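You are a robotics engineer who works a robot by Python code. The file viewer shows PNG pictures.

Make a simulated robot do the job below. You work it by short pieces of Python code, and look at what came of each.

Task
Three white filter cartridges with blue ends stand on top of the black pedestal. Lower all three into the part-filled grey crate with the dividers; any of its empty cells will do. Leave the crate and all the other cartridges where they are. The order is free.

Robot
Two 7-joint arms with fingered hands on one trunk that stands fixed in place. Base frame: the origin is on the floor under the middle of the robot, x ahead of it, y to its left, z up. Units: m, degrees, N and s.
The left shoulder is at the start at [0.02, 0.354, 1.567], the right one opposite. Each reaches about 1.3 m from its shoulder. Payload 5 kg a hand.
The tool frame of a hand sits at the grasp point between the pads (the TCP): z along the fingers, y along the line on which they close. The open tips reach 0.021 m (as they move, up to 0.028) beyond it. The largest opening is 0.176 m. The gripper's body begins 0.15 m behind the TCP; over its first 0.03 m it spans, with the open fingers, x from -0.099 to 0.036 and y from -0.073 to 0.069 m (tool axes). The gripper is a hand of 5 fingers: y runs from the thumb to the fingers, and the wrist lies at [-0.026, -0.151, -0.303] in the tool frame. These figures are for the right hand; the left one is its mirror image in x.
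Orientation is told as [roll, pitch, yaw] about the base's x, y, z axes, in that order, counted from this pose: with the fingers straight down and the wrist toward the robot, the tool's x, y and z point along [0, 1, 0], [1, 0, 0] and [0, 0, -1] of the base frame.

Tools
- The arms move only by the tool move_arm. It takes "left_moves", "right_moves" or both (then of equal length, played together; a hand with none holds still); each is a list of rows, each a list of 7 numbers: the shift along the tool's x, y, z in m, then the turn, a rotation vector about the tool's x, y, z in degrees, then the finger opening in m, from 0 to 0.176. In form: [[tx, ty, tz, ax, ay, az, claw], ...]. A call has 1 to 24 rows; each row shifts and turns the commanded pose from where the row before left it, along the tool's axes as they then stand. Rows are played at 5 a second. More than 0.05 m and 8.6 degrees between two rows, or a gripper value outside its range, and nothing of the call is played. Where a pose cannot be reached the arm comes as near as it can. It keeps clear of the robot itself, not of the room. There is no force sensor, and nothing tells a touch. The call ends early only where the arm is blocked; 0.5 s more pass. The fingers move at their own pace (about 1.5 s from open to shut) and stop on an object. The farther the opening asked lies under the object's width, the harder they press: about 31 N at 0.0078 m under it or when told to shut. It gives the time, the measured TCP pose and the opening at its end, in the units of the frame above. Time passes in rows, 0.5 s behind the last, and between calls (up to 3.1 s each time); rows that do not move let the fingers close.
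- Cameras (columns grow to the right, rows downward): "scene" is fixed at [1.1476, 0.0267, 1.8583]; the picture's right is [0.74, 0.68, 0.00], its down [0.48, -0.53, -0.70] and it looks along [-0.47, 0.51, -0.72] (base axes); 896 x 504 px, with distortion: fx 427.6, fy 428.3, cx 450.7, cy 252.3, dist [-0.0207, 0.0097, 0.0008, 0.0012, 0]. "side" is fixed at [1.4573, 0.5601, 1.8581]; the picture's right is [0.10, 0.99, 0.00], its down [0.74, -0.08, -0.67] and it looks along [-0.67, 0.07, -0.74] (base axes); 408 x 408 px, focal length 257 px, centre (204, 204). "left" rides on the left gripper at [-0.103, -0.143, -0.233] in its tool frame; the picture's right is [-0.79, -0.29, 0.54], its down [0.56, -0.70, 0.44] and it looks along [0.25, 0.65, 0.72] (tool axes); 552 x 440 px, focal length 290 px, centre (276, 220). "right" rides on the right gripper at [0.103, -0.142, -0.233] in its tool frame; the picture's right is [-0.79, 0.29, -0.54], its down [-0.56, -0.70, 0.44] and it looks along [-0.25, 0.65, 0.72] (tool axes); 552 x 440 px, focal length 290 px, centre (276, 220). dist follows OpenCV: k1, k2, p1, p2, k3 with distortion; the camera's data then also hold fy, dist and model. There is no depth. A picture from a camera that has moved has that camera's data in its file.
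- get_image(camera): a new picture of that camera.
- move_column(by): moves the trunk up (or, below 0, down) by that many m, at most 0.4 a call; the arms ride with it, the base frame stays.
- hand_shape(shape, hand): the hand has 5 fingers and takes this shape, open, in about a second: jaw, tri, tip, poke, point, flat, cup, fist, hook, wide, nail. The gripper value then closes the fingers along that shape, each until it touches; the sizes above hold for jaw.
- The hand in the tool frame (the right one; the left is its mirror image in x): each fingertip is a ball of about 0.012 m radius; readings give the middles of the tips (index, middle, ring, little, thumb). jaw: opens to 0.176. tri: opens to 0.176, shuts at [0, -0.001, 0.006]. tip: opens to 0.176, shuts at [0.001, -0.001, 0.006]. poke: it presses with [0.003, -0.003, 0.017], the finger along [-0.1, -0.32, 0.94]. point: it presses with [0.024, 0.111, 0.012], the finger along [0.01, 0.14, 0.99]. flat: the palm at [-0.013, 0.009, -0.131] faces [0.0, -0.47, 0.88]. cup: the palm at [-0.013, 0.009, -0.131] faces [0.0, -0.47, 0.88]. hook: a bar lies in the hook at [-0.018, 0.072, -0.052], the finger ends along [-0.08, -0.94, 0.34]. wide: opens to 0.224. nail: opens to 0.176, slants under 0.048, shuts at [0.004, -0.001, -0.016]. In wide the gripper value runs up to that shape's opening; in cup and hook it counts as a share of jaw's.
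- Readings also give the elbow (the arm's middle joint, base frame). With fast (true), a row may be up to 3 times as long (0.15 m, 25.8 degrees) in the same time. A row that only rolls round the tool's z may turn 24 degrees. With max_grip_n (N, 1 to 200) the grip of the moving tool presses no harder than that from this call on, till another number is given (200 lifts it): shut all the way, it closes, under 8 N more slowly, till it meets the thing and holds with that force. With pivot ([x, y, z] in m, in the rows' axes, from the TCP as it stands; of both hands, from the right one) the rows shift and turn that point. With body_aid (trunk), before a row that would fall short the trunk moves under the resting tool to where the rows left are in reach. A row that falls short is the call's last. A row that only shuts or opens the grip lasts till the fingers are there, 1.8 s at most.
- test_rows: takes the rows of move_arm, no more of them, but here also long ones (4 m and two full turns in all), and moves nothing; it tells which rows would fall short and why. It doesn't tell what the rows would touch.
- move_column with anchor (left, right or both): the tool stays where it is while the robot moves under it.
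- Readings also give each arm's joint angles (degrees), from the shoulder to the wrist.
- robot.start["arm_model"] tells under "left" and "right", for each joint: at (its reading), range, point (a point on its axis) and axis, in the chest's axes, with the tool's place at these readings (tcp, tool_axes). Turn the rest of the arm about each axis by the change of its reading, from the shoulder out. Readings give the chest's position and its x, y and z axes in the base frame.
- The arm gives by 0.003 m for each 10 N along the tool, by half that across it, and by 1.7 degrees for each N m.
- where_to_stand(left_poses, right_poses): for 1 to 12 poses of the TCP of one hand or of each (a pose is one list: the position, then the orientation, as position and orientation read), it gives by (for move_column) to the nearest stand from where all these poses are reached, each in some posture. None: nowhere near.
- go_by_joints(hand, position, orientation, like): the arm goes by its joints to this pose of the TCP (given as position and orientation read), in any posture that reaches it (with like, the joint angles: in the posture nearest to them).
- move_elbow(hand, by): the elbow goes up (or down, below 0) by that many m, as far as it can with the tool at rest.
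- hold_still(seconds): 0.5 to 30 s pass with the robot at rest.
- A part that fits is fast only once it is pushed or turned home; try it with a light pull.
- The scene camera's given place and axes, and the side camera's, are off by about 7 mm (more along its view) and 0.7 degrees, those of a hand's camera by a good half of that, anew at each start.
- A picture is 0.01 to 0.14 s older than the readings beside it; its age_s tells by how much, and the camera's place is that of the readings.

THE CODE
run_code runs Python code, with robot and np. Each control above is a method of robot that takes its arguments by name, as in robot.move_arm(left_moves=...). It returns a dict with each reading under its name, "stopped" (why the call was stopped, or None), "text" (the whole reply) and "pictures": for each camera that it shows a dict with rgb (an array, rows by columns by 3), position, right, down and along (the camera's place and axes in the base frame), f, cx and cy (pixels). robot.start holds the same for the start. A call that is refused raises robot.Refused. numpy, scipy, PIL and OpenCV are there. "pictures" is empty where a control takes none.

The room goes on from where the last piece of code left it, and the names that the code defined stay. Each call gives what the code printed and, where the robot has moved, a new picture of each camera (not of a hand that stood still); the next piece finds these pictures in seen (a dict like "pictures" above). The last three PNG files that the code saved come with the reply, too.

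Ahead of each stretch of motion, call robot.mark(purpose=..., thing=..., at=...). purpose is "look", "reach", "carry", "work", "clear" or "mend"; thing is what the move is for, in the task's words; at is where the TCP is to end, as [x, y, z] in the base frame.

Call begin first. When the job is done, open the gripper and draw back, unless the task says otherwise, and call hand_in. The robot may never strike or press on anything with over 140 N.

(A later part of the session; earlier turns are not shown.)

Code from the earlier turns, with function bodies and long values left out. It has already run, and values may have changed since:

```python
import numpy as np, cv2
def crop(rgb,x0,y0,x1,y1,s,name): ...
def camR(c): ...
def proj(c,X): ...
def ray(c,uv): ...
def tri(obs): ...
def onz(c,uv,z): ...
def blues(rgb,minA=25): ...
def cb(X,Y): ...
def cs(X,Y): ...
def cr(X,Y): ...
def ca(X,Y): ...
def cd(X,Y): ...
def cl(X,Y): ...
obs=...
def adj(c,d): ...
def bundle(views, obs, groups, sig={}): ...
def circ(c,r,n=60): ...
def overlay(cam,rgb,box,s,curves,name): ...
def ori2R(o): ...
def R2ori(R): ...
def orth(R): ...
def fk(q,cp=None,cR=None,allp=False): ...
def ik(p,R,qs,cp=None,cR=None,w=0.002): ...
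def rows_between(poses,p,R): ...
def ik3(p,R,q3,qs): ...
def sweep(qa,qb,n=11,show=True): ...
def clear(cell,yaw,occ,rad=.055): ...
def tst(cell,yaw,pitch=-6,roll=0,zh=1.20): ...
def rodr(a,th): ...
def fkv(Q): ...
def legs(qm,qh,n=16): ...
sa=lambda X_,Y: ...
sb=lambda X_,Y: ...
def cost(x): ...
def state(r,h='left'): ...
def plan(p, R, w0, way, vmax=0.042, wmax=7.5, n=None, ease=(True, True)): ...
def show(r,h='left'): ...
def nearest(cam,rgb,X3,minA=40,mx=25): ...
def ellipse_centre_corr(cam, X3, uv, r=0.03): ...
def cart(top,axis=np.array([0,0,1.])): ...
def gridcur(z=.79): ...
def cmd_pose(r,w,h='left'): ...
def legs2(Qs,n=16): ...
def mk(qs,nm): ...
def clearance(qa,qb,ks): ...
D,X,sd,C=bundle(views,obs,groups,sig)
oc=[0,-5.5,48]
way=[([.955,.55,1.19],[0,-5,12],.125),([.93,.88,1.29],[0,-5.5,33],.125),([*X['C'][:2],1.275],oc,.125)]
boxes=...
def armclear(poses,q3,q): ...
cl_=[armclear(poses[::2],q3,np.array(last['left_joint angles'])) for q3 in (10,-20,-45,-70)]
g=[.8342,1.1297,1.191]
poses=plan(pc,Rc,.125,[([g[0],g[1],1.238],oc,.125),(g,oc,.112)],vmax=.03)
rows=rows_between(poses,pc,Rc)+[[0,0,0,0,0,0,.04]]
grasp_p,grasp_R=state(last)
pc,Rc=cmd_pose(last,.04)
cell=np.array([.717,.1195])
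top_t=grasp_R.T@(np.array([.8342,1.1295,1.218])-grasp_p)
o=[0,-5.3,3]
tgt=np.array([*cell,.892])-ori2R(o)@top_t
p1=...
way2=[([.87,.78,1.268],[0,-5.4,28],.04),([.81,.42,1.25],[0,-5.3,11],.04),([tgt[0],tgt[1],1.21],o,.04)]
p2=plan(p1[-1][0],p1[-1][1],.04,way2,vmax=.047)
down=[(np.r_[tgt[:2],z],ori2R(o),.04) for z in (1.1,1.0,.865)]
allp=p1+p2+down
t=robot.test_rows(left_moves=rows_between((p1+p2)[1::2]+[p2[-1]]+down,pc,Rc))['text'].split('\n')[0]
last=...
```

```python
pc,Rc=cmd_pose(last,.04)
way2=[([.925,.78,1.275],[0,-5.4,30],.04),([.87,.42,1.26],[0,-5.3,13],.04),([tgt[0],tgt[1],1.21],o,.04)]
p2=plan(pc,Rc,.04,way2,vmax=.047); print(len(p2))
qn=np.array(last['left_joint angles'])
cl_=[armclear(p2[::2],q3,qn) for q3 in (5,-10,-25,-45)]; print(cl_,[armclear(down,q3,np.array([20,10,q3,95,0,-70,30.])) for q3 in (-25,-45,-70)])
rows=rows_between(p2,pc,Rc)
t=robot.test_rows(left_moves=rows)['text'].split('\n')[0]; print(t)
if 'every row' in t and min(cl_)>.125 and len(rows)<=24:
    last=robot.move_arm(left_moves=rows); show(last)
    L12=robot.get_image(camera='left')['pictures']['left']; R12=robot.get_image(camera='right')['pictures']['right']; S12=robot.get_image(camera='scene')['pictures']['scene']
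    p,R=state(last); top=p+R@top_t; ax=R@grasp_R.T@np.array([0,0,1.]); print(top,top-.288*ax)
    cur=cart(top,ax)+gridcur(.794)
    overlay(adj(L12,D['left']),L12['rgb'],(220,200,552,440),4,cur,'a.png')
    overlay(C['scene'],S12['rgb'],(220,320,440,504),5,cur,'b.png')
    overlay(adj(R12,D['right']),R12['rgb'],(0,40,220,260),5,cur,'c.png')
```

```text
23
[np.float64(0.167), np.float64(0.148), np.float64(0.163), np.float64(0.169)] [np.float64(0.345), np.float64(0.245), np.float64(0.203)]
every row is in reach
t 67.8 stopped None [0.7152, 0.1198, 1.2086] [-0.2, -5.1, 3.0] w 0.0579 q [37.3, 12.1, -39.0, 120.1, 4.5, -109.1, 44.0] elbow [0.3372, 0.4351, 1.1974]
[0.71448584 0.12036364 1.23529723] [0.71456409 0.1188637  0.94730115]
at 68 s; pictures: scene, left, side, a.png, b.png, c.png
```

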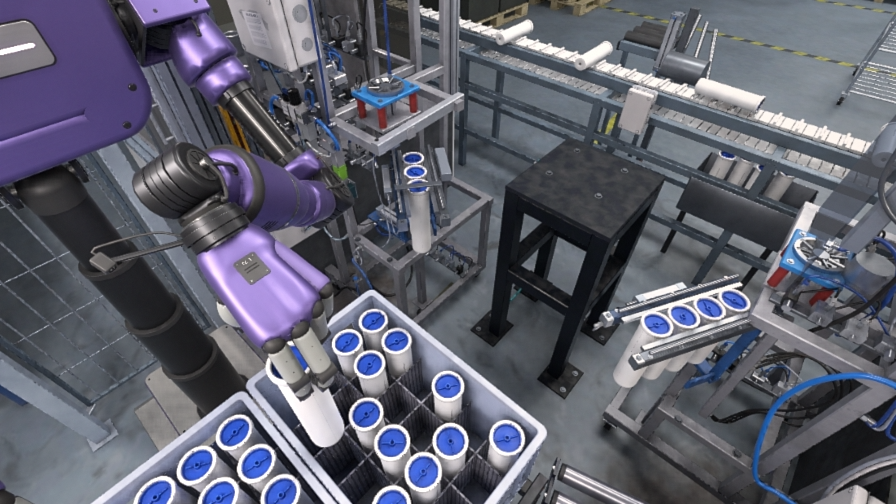

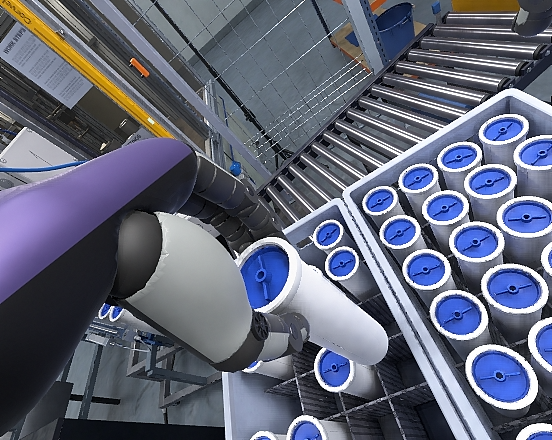

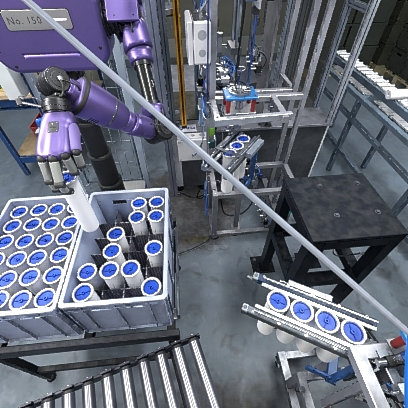

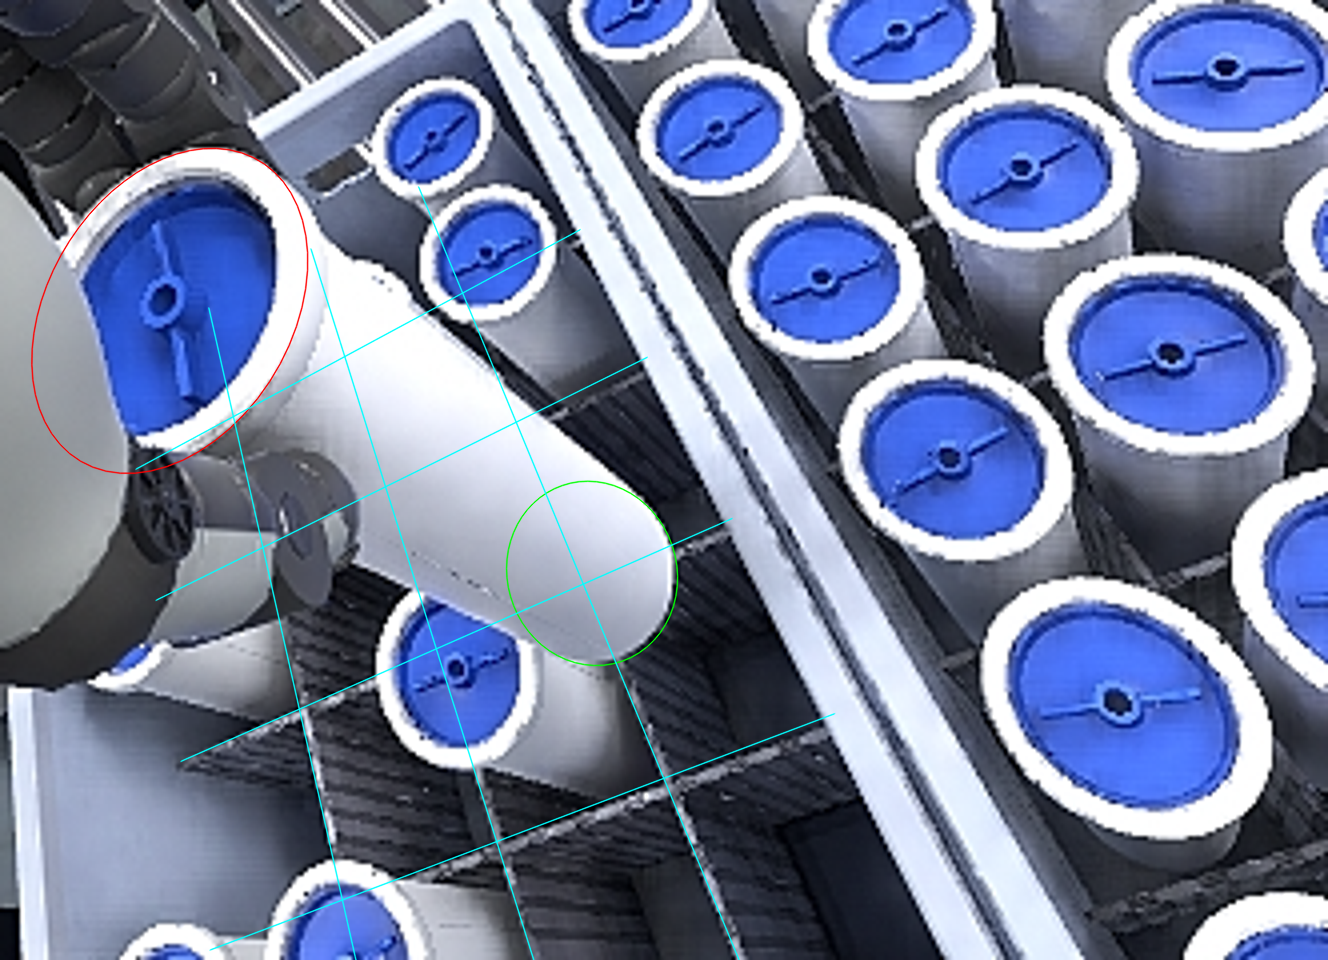

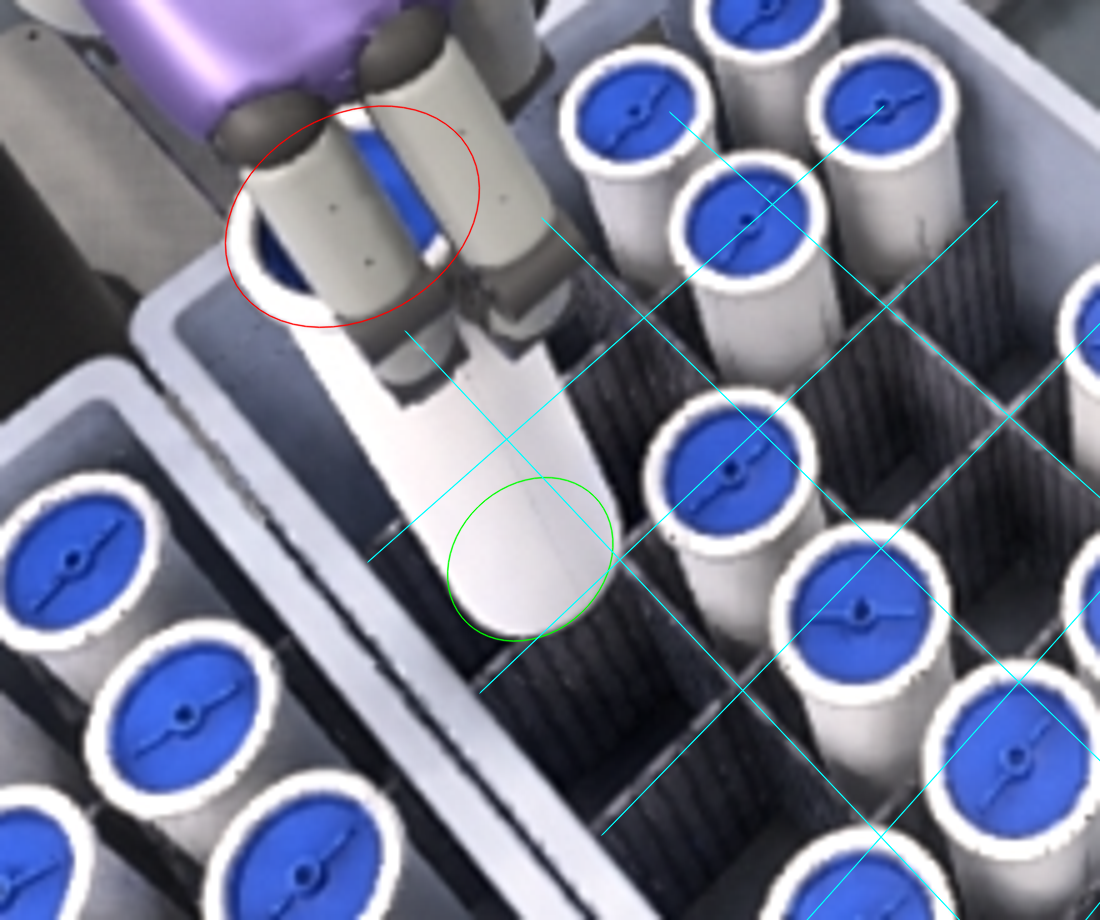

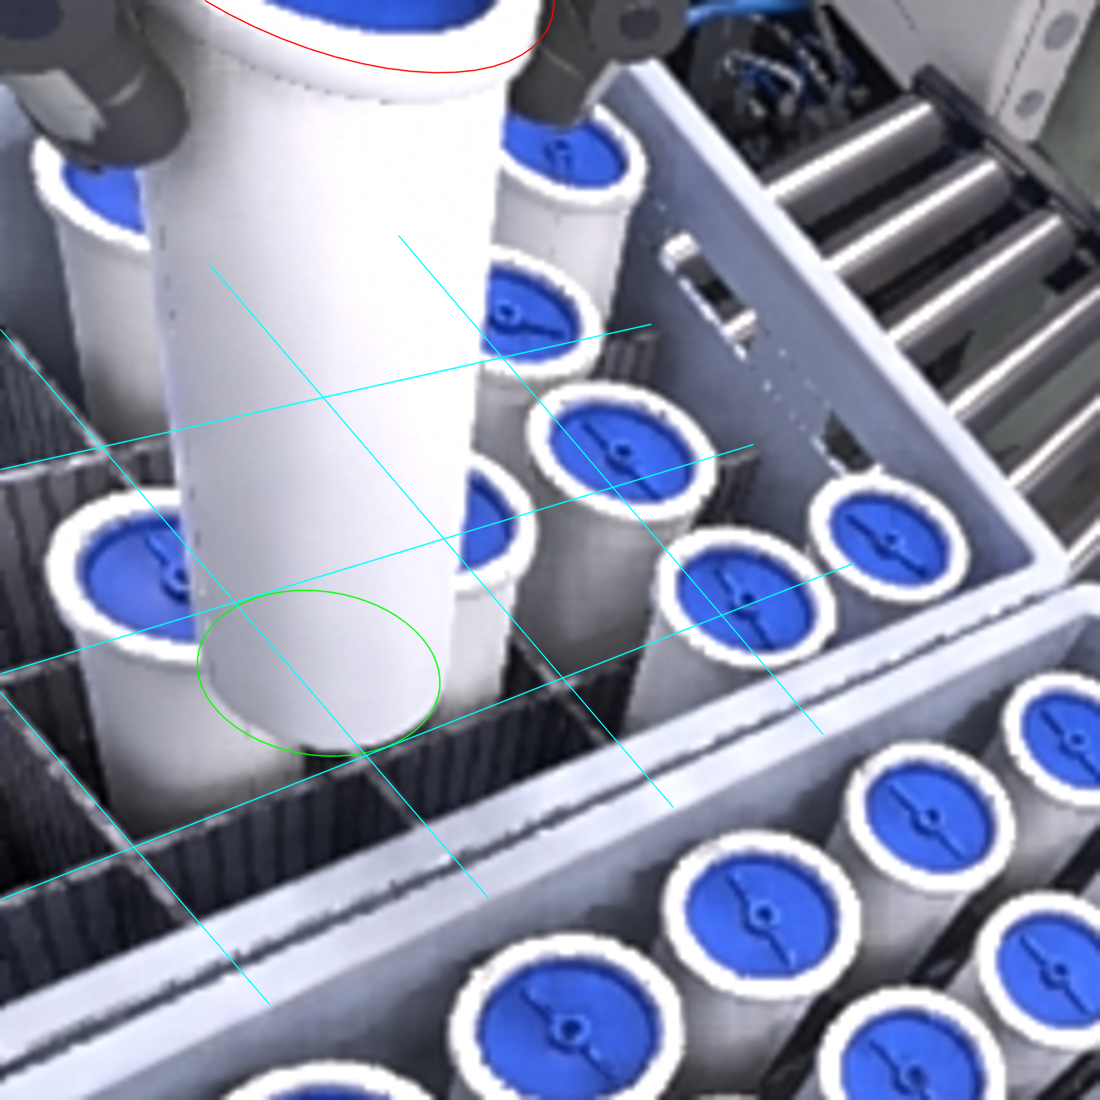

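```python
pc,Rc=cmd_pose(last,.04); print(pc,R2ori(Rc))
way=[([tgt[0],tgt[1],1.15],o,.04),([tgt[0],tgt[1],1.0],o,.04),([tgt[0],tgt[1],tgt[2]+.012],o,.04)]
poses=plan(pc,Rc,.04,way,vmax=.03)+[(np.array([tgt[0],tgt[1],tgt[2]+.005]),ori2R(o),.04),(tgt,ori2R(o),.04)]
rows=rows_between(poses,pc,Rc); print(len(rows))
t=robot.test_rows(left_moves=rows)['text'].split('\n')[0]; print(t)
if 'every row' in t:
    last=robot.move_arm(left_moves=rows); show(last); print(last['left_fingertips'])
    L13=robot.get_image(camera='left')['pictures']['left']; R13=robot.get_image(camera='right')['pictures']['right']
    p,R=state(last); top=p+R@top_t; print(top)
    cur=cart(np.r_[top[:2],.8925])[:1]+cart(X['c21'])[:1]+cart(X['c40'])[:1]+gridcur(.794)
    overlay(adj(L13,D['left']),L13['rgb'],(180,130,460,420),4,cur,'a.png')
    overlay(adj(R13,D['right']),R13['rgb'],(0,80,200,260),6,cur,'b.png')
```

```text
[0.71817592 0.11878662 1.20978834] [-0.00810965 -5.2841458   2.99663077]
16
every row is in reach
t 71.4 stopped None [0.7174, 0.1189, 0.8651] [-0.2, -5.1, 3.0] w 0.0579 q [19.2, 16.6, -47.2, 98.4, -8.4, -72.1, 54.2] elbow [0.2052, 0.4718, 1.122]
[[-0.0146, 0.0405, 0.0067], [0.0153, 0.0402, 0.0069], [0.0445, -0.0088, -0.1152], [0.0643, -0.0095, -0.1246], [0.0004, -0.0454, 0.0046]]
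[0.71668584 0.11946364 0.89179723]
at 71 s; pictures: scene, left, side, a.png, b.png
```

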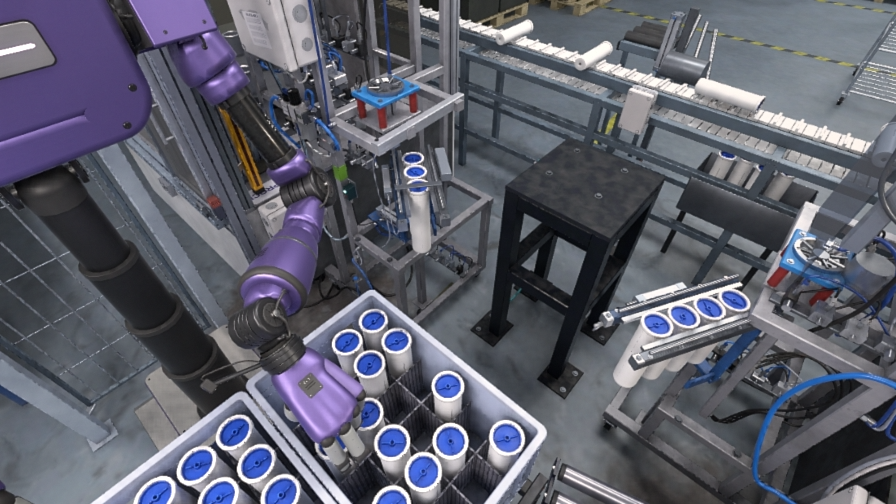

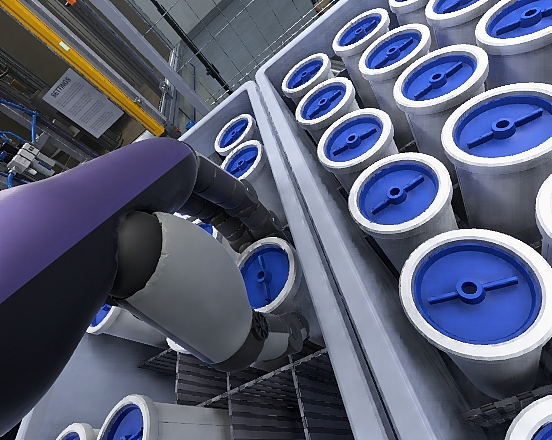

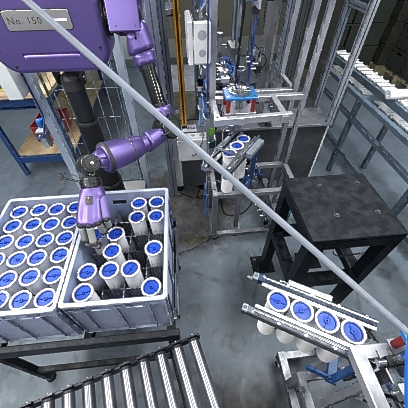

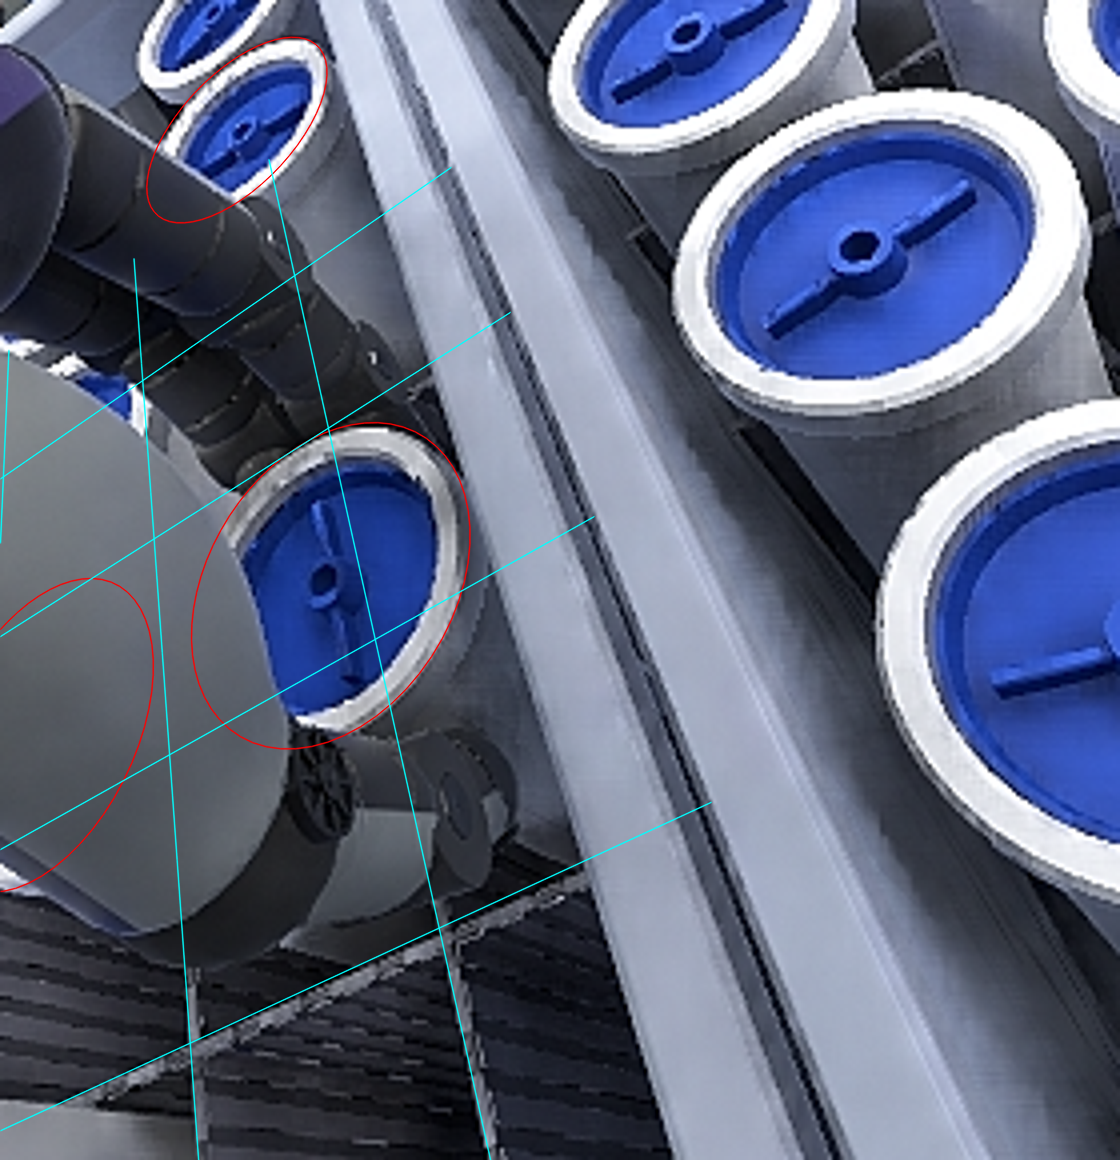

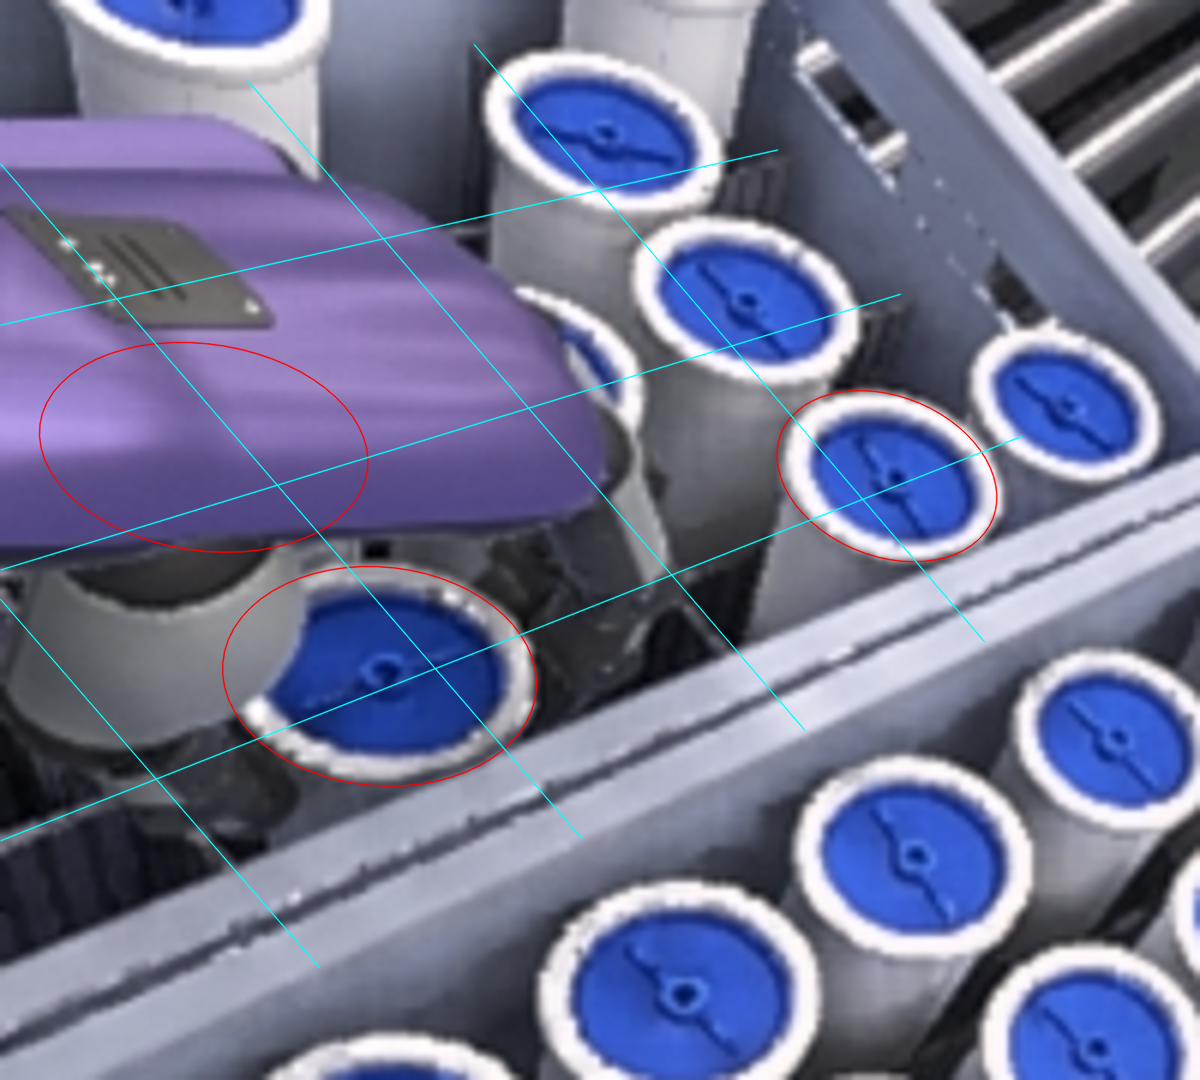

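```python
pc,Rc=cmd_pose(last,.04); oo=R2ori(Rc)
end=[float(pc[0]),float(pc[1]+.02),1.16]
robot.mark(purpose='clear',thing='white filter cartridge in the crate',at=end)
poses=[(pc,Rc,.098)]+plan(pc,Rc,.098,[([pc[0],pc[1],.95],oo,.098),(end,oo,.15)],vmax=.042)
rows=rows_between(poses,pc,Rc); rows[0][:6]=[0]*6; print(len(rows))
t=robot.test_rows(left_moves=rows)['text'].split('\n')[0]; print(t)
if 'every row' in t:
    last=robot.move_arm(left_moves=rows); show(last)
```

```text
11
every row is in reach
t 75.1 stopped None [0.7163, 0.1391, 1.159] [-0.2, -5.2, 3.0] w 0.1514 q [33.3, 15.7, -39.4, 119.7, 4.4, -103.2, 44.9] elbow [0.3103, 0.4641, 1.1809]
at 75 s; pictures: scene, left, side
```

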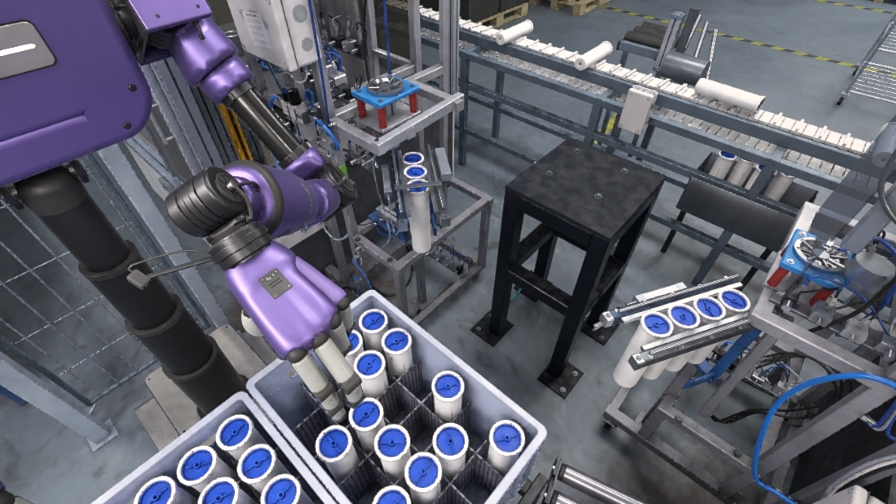

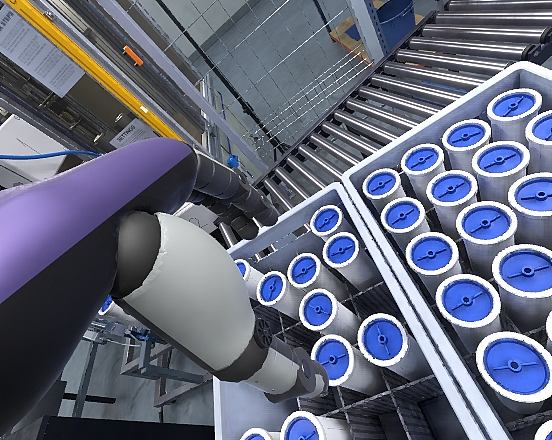

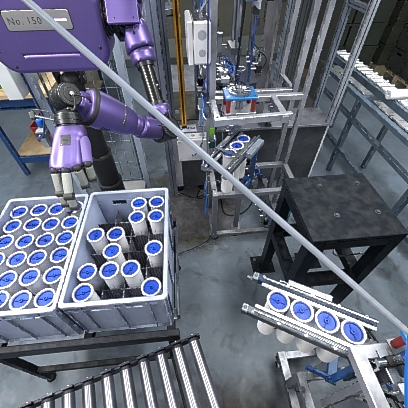

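```python
F={k:robot.get_image(camera=k)['pictures'][k] for k in ('scene','side','left','right')}; CF={k:adj(F[k],D[k]) for k in F}
for n,g in {'first':[.812,.208,.893],'second':[.903,.298,.893],'third':[.717,.12,.893],'old c41':X['c41'],'old c21':X['c21']}.items():
    ob=[]
    for k in ('scene','side','right'):
        uv=nearest(CF[k],F[k]['rgb'],np.array(g),50,6)
        if uv: ob.append((CF[k],np.array(ellipse_centre_corr(CF[k],np.array(g),uv))))
    Xf,e=tri(ob); print(n,Xf.round(4),e)
for k in obs:
    if k[0] in 'cfr' and 'side' in obs[k]:
        uv=nearest(CF['side'],F['side']['rgb'],X[k],50,6); print(k,None if uv is None else np.round(np.array(uv)-obs[k]['side'],1),end='; ')
crop(F['side']['rgb'],0,170,200,370,5,'a.png'); crop(F['scene']['rgb'],240,270,570,504,4,'b.png')
```

```text
first [0.8134 0.207  0.8944] [array([-0.1,  0.5]), array([-0.2,  0.2]), array([-1. , -0.6])]
second [0.9068 0.2945 0.8943] [array([0.1, 0.4]), array([-0.3,  0.2]), array([-1. , -0.6])]
third [0.7191 0.1194 0.8941] [array([-0. ,  0.5]), array([-0.2,  0.1]), array([-1.2, -0.5])]
old c41 [0.906  0.2092 0.8945] [array([-0.1,  0.5]), array([-0.2,  0.2]), array([-0.9, -0.5])]
old c21 [0.7221 0.2103 0.894 ] [array([-0. ,  0.5]), array([-0.2,  0.1]), array([-1.1, -0.5])]
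r1 [ 0.  -0.1]; r2 [-0.  -0.1]; r3 [0. 0.]; r4 [-0.  0.]; c03 [-0.1 -0. ]; c02 [0. 0.]; c13 [-0.2 -0.2]; c12 [0. 0.]; c21 [0.1 0.1]; c33 [0. 0.]; c41 [-0.  0.]; c40 [0.1 0.1]; c50 [ 0.1 -0. ]; c53 [0.1 0. ]; f0 [-0.1 -0. ]; f1 [0. 0.]; f2 [-0.1  0.1]; f3 [ 0.1 -0.1]; f4 [-0.1 -0. ];
at 75 s; pictures: a.png, b.png
```

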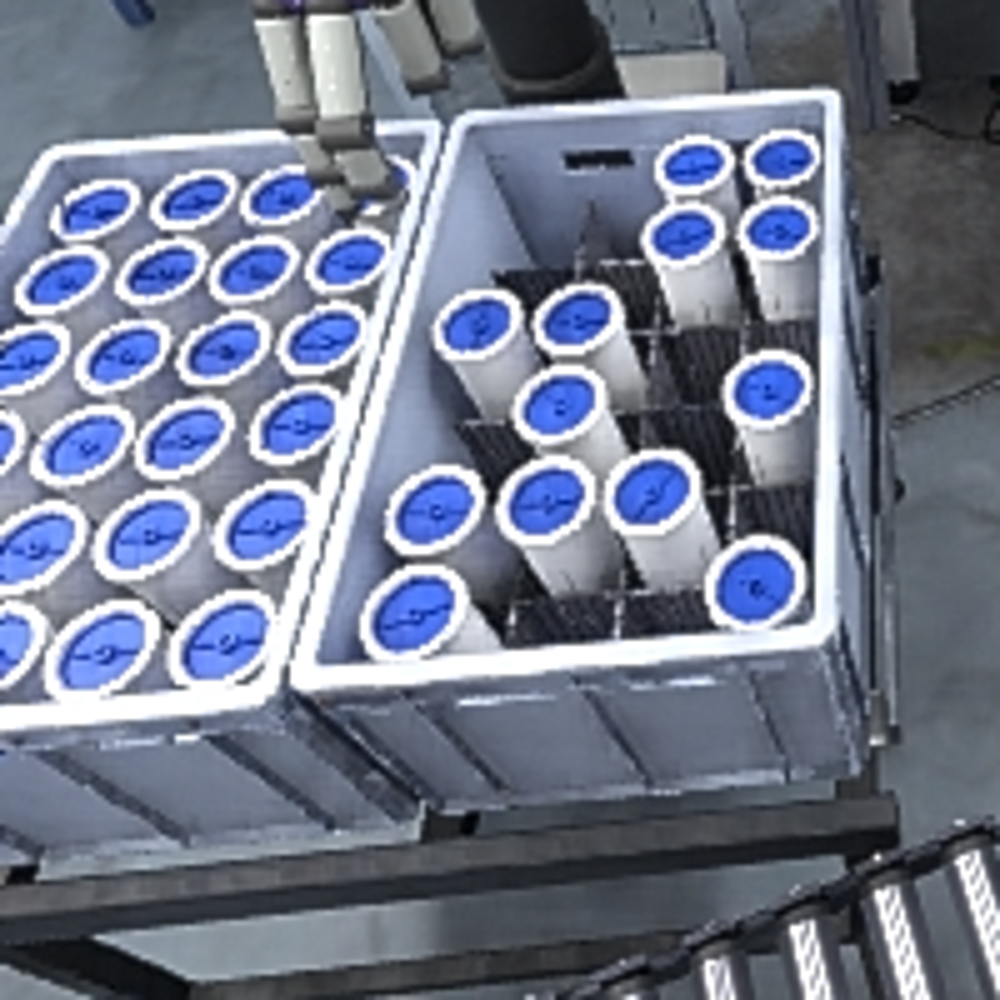

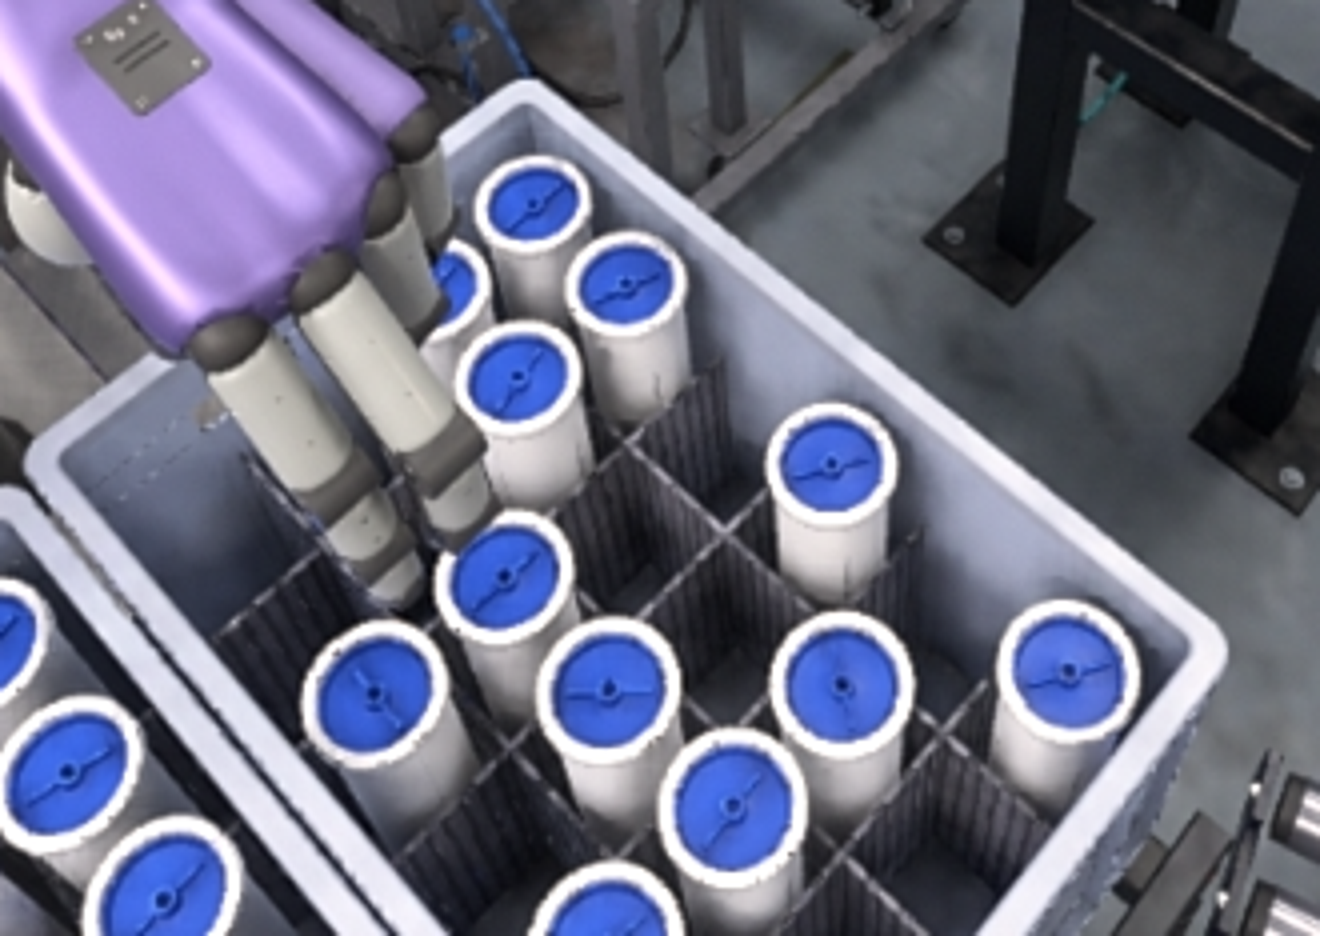

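Request:
hand_in()

```text
Handed in.
```

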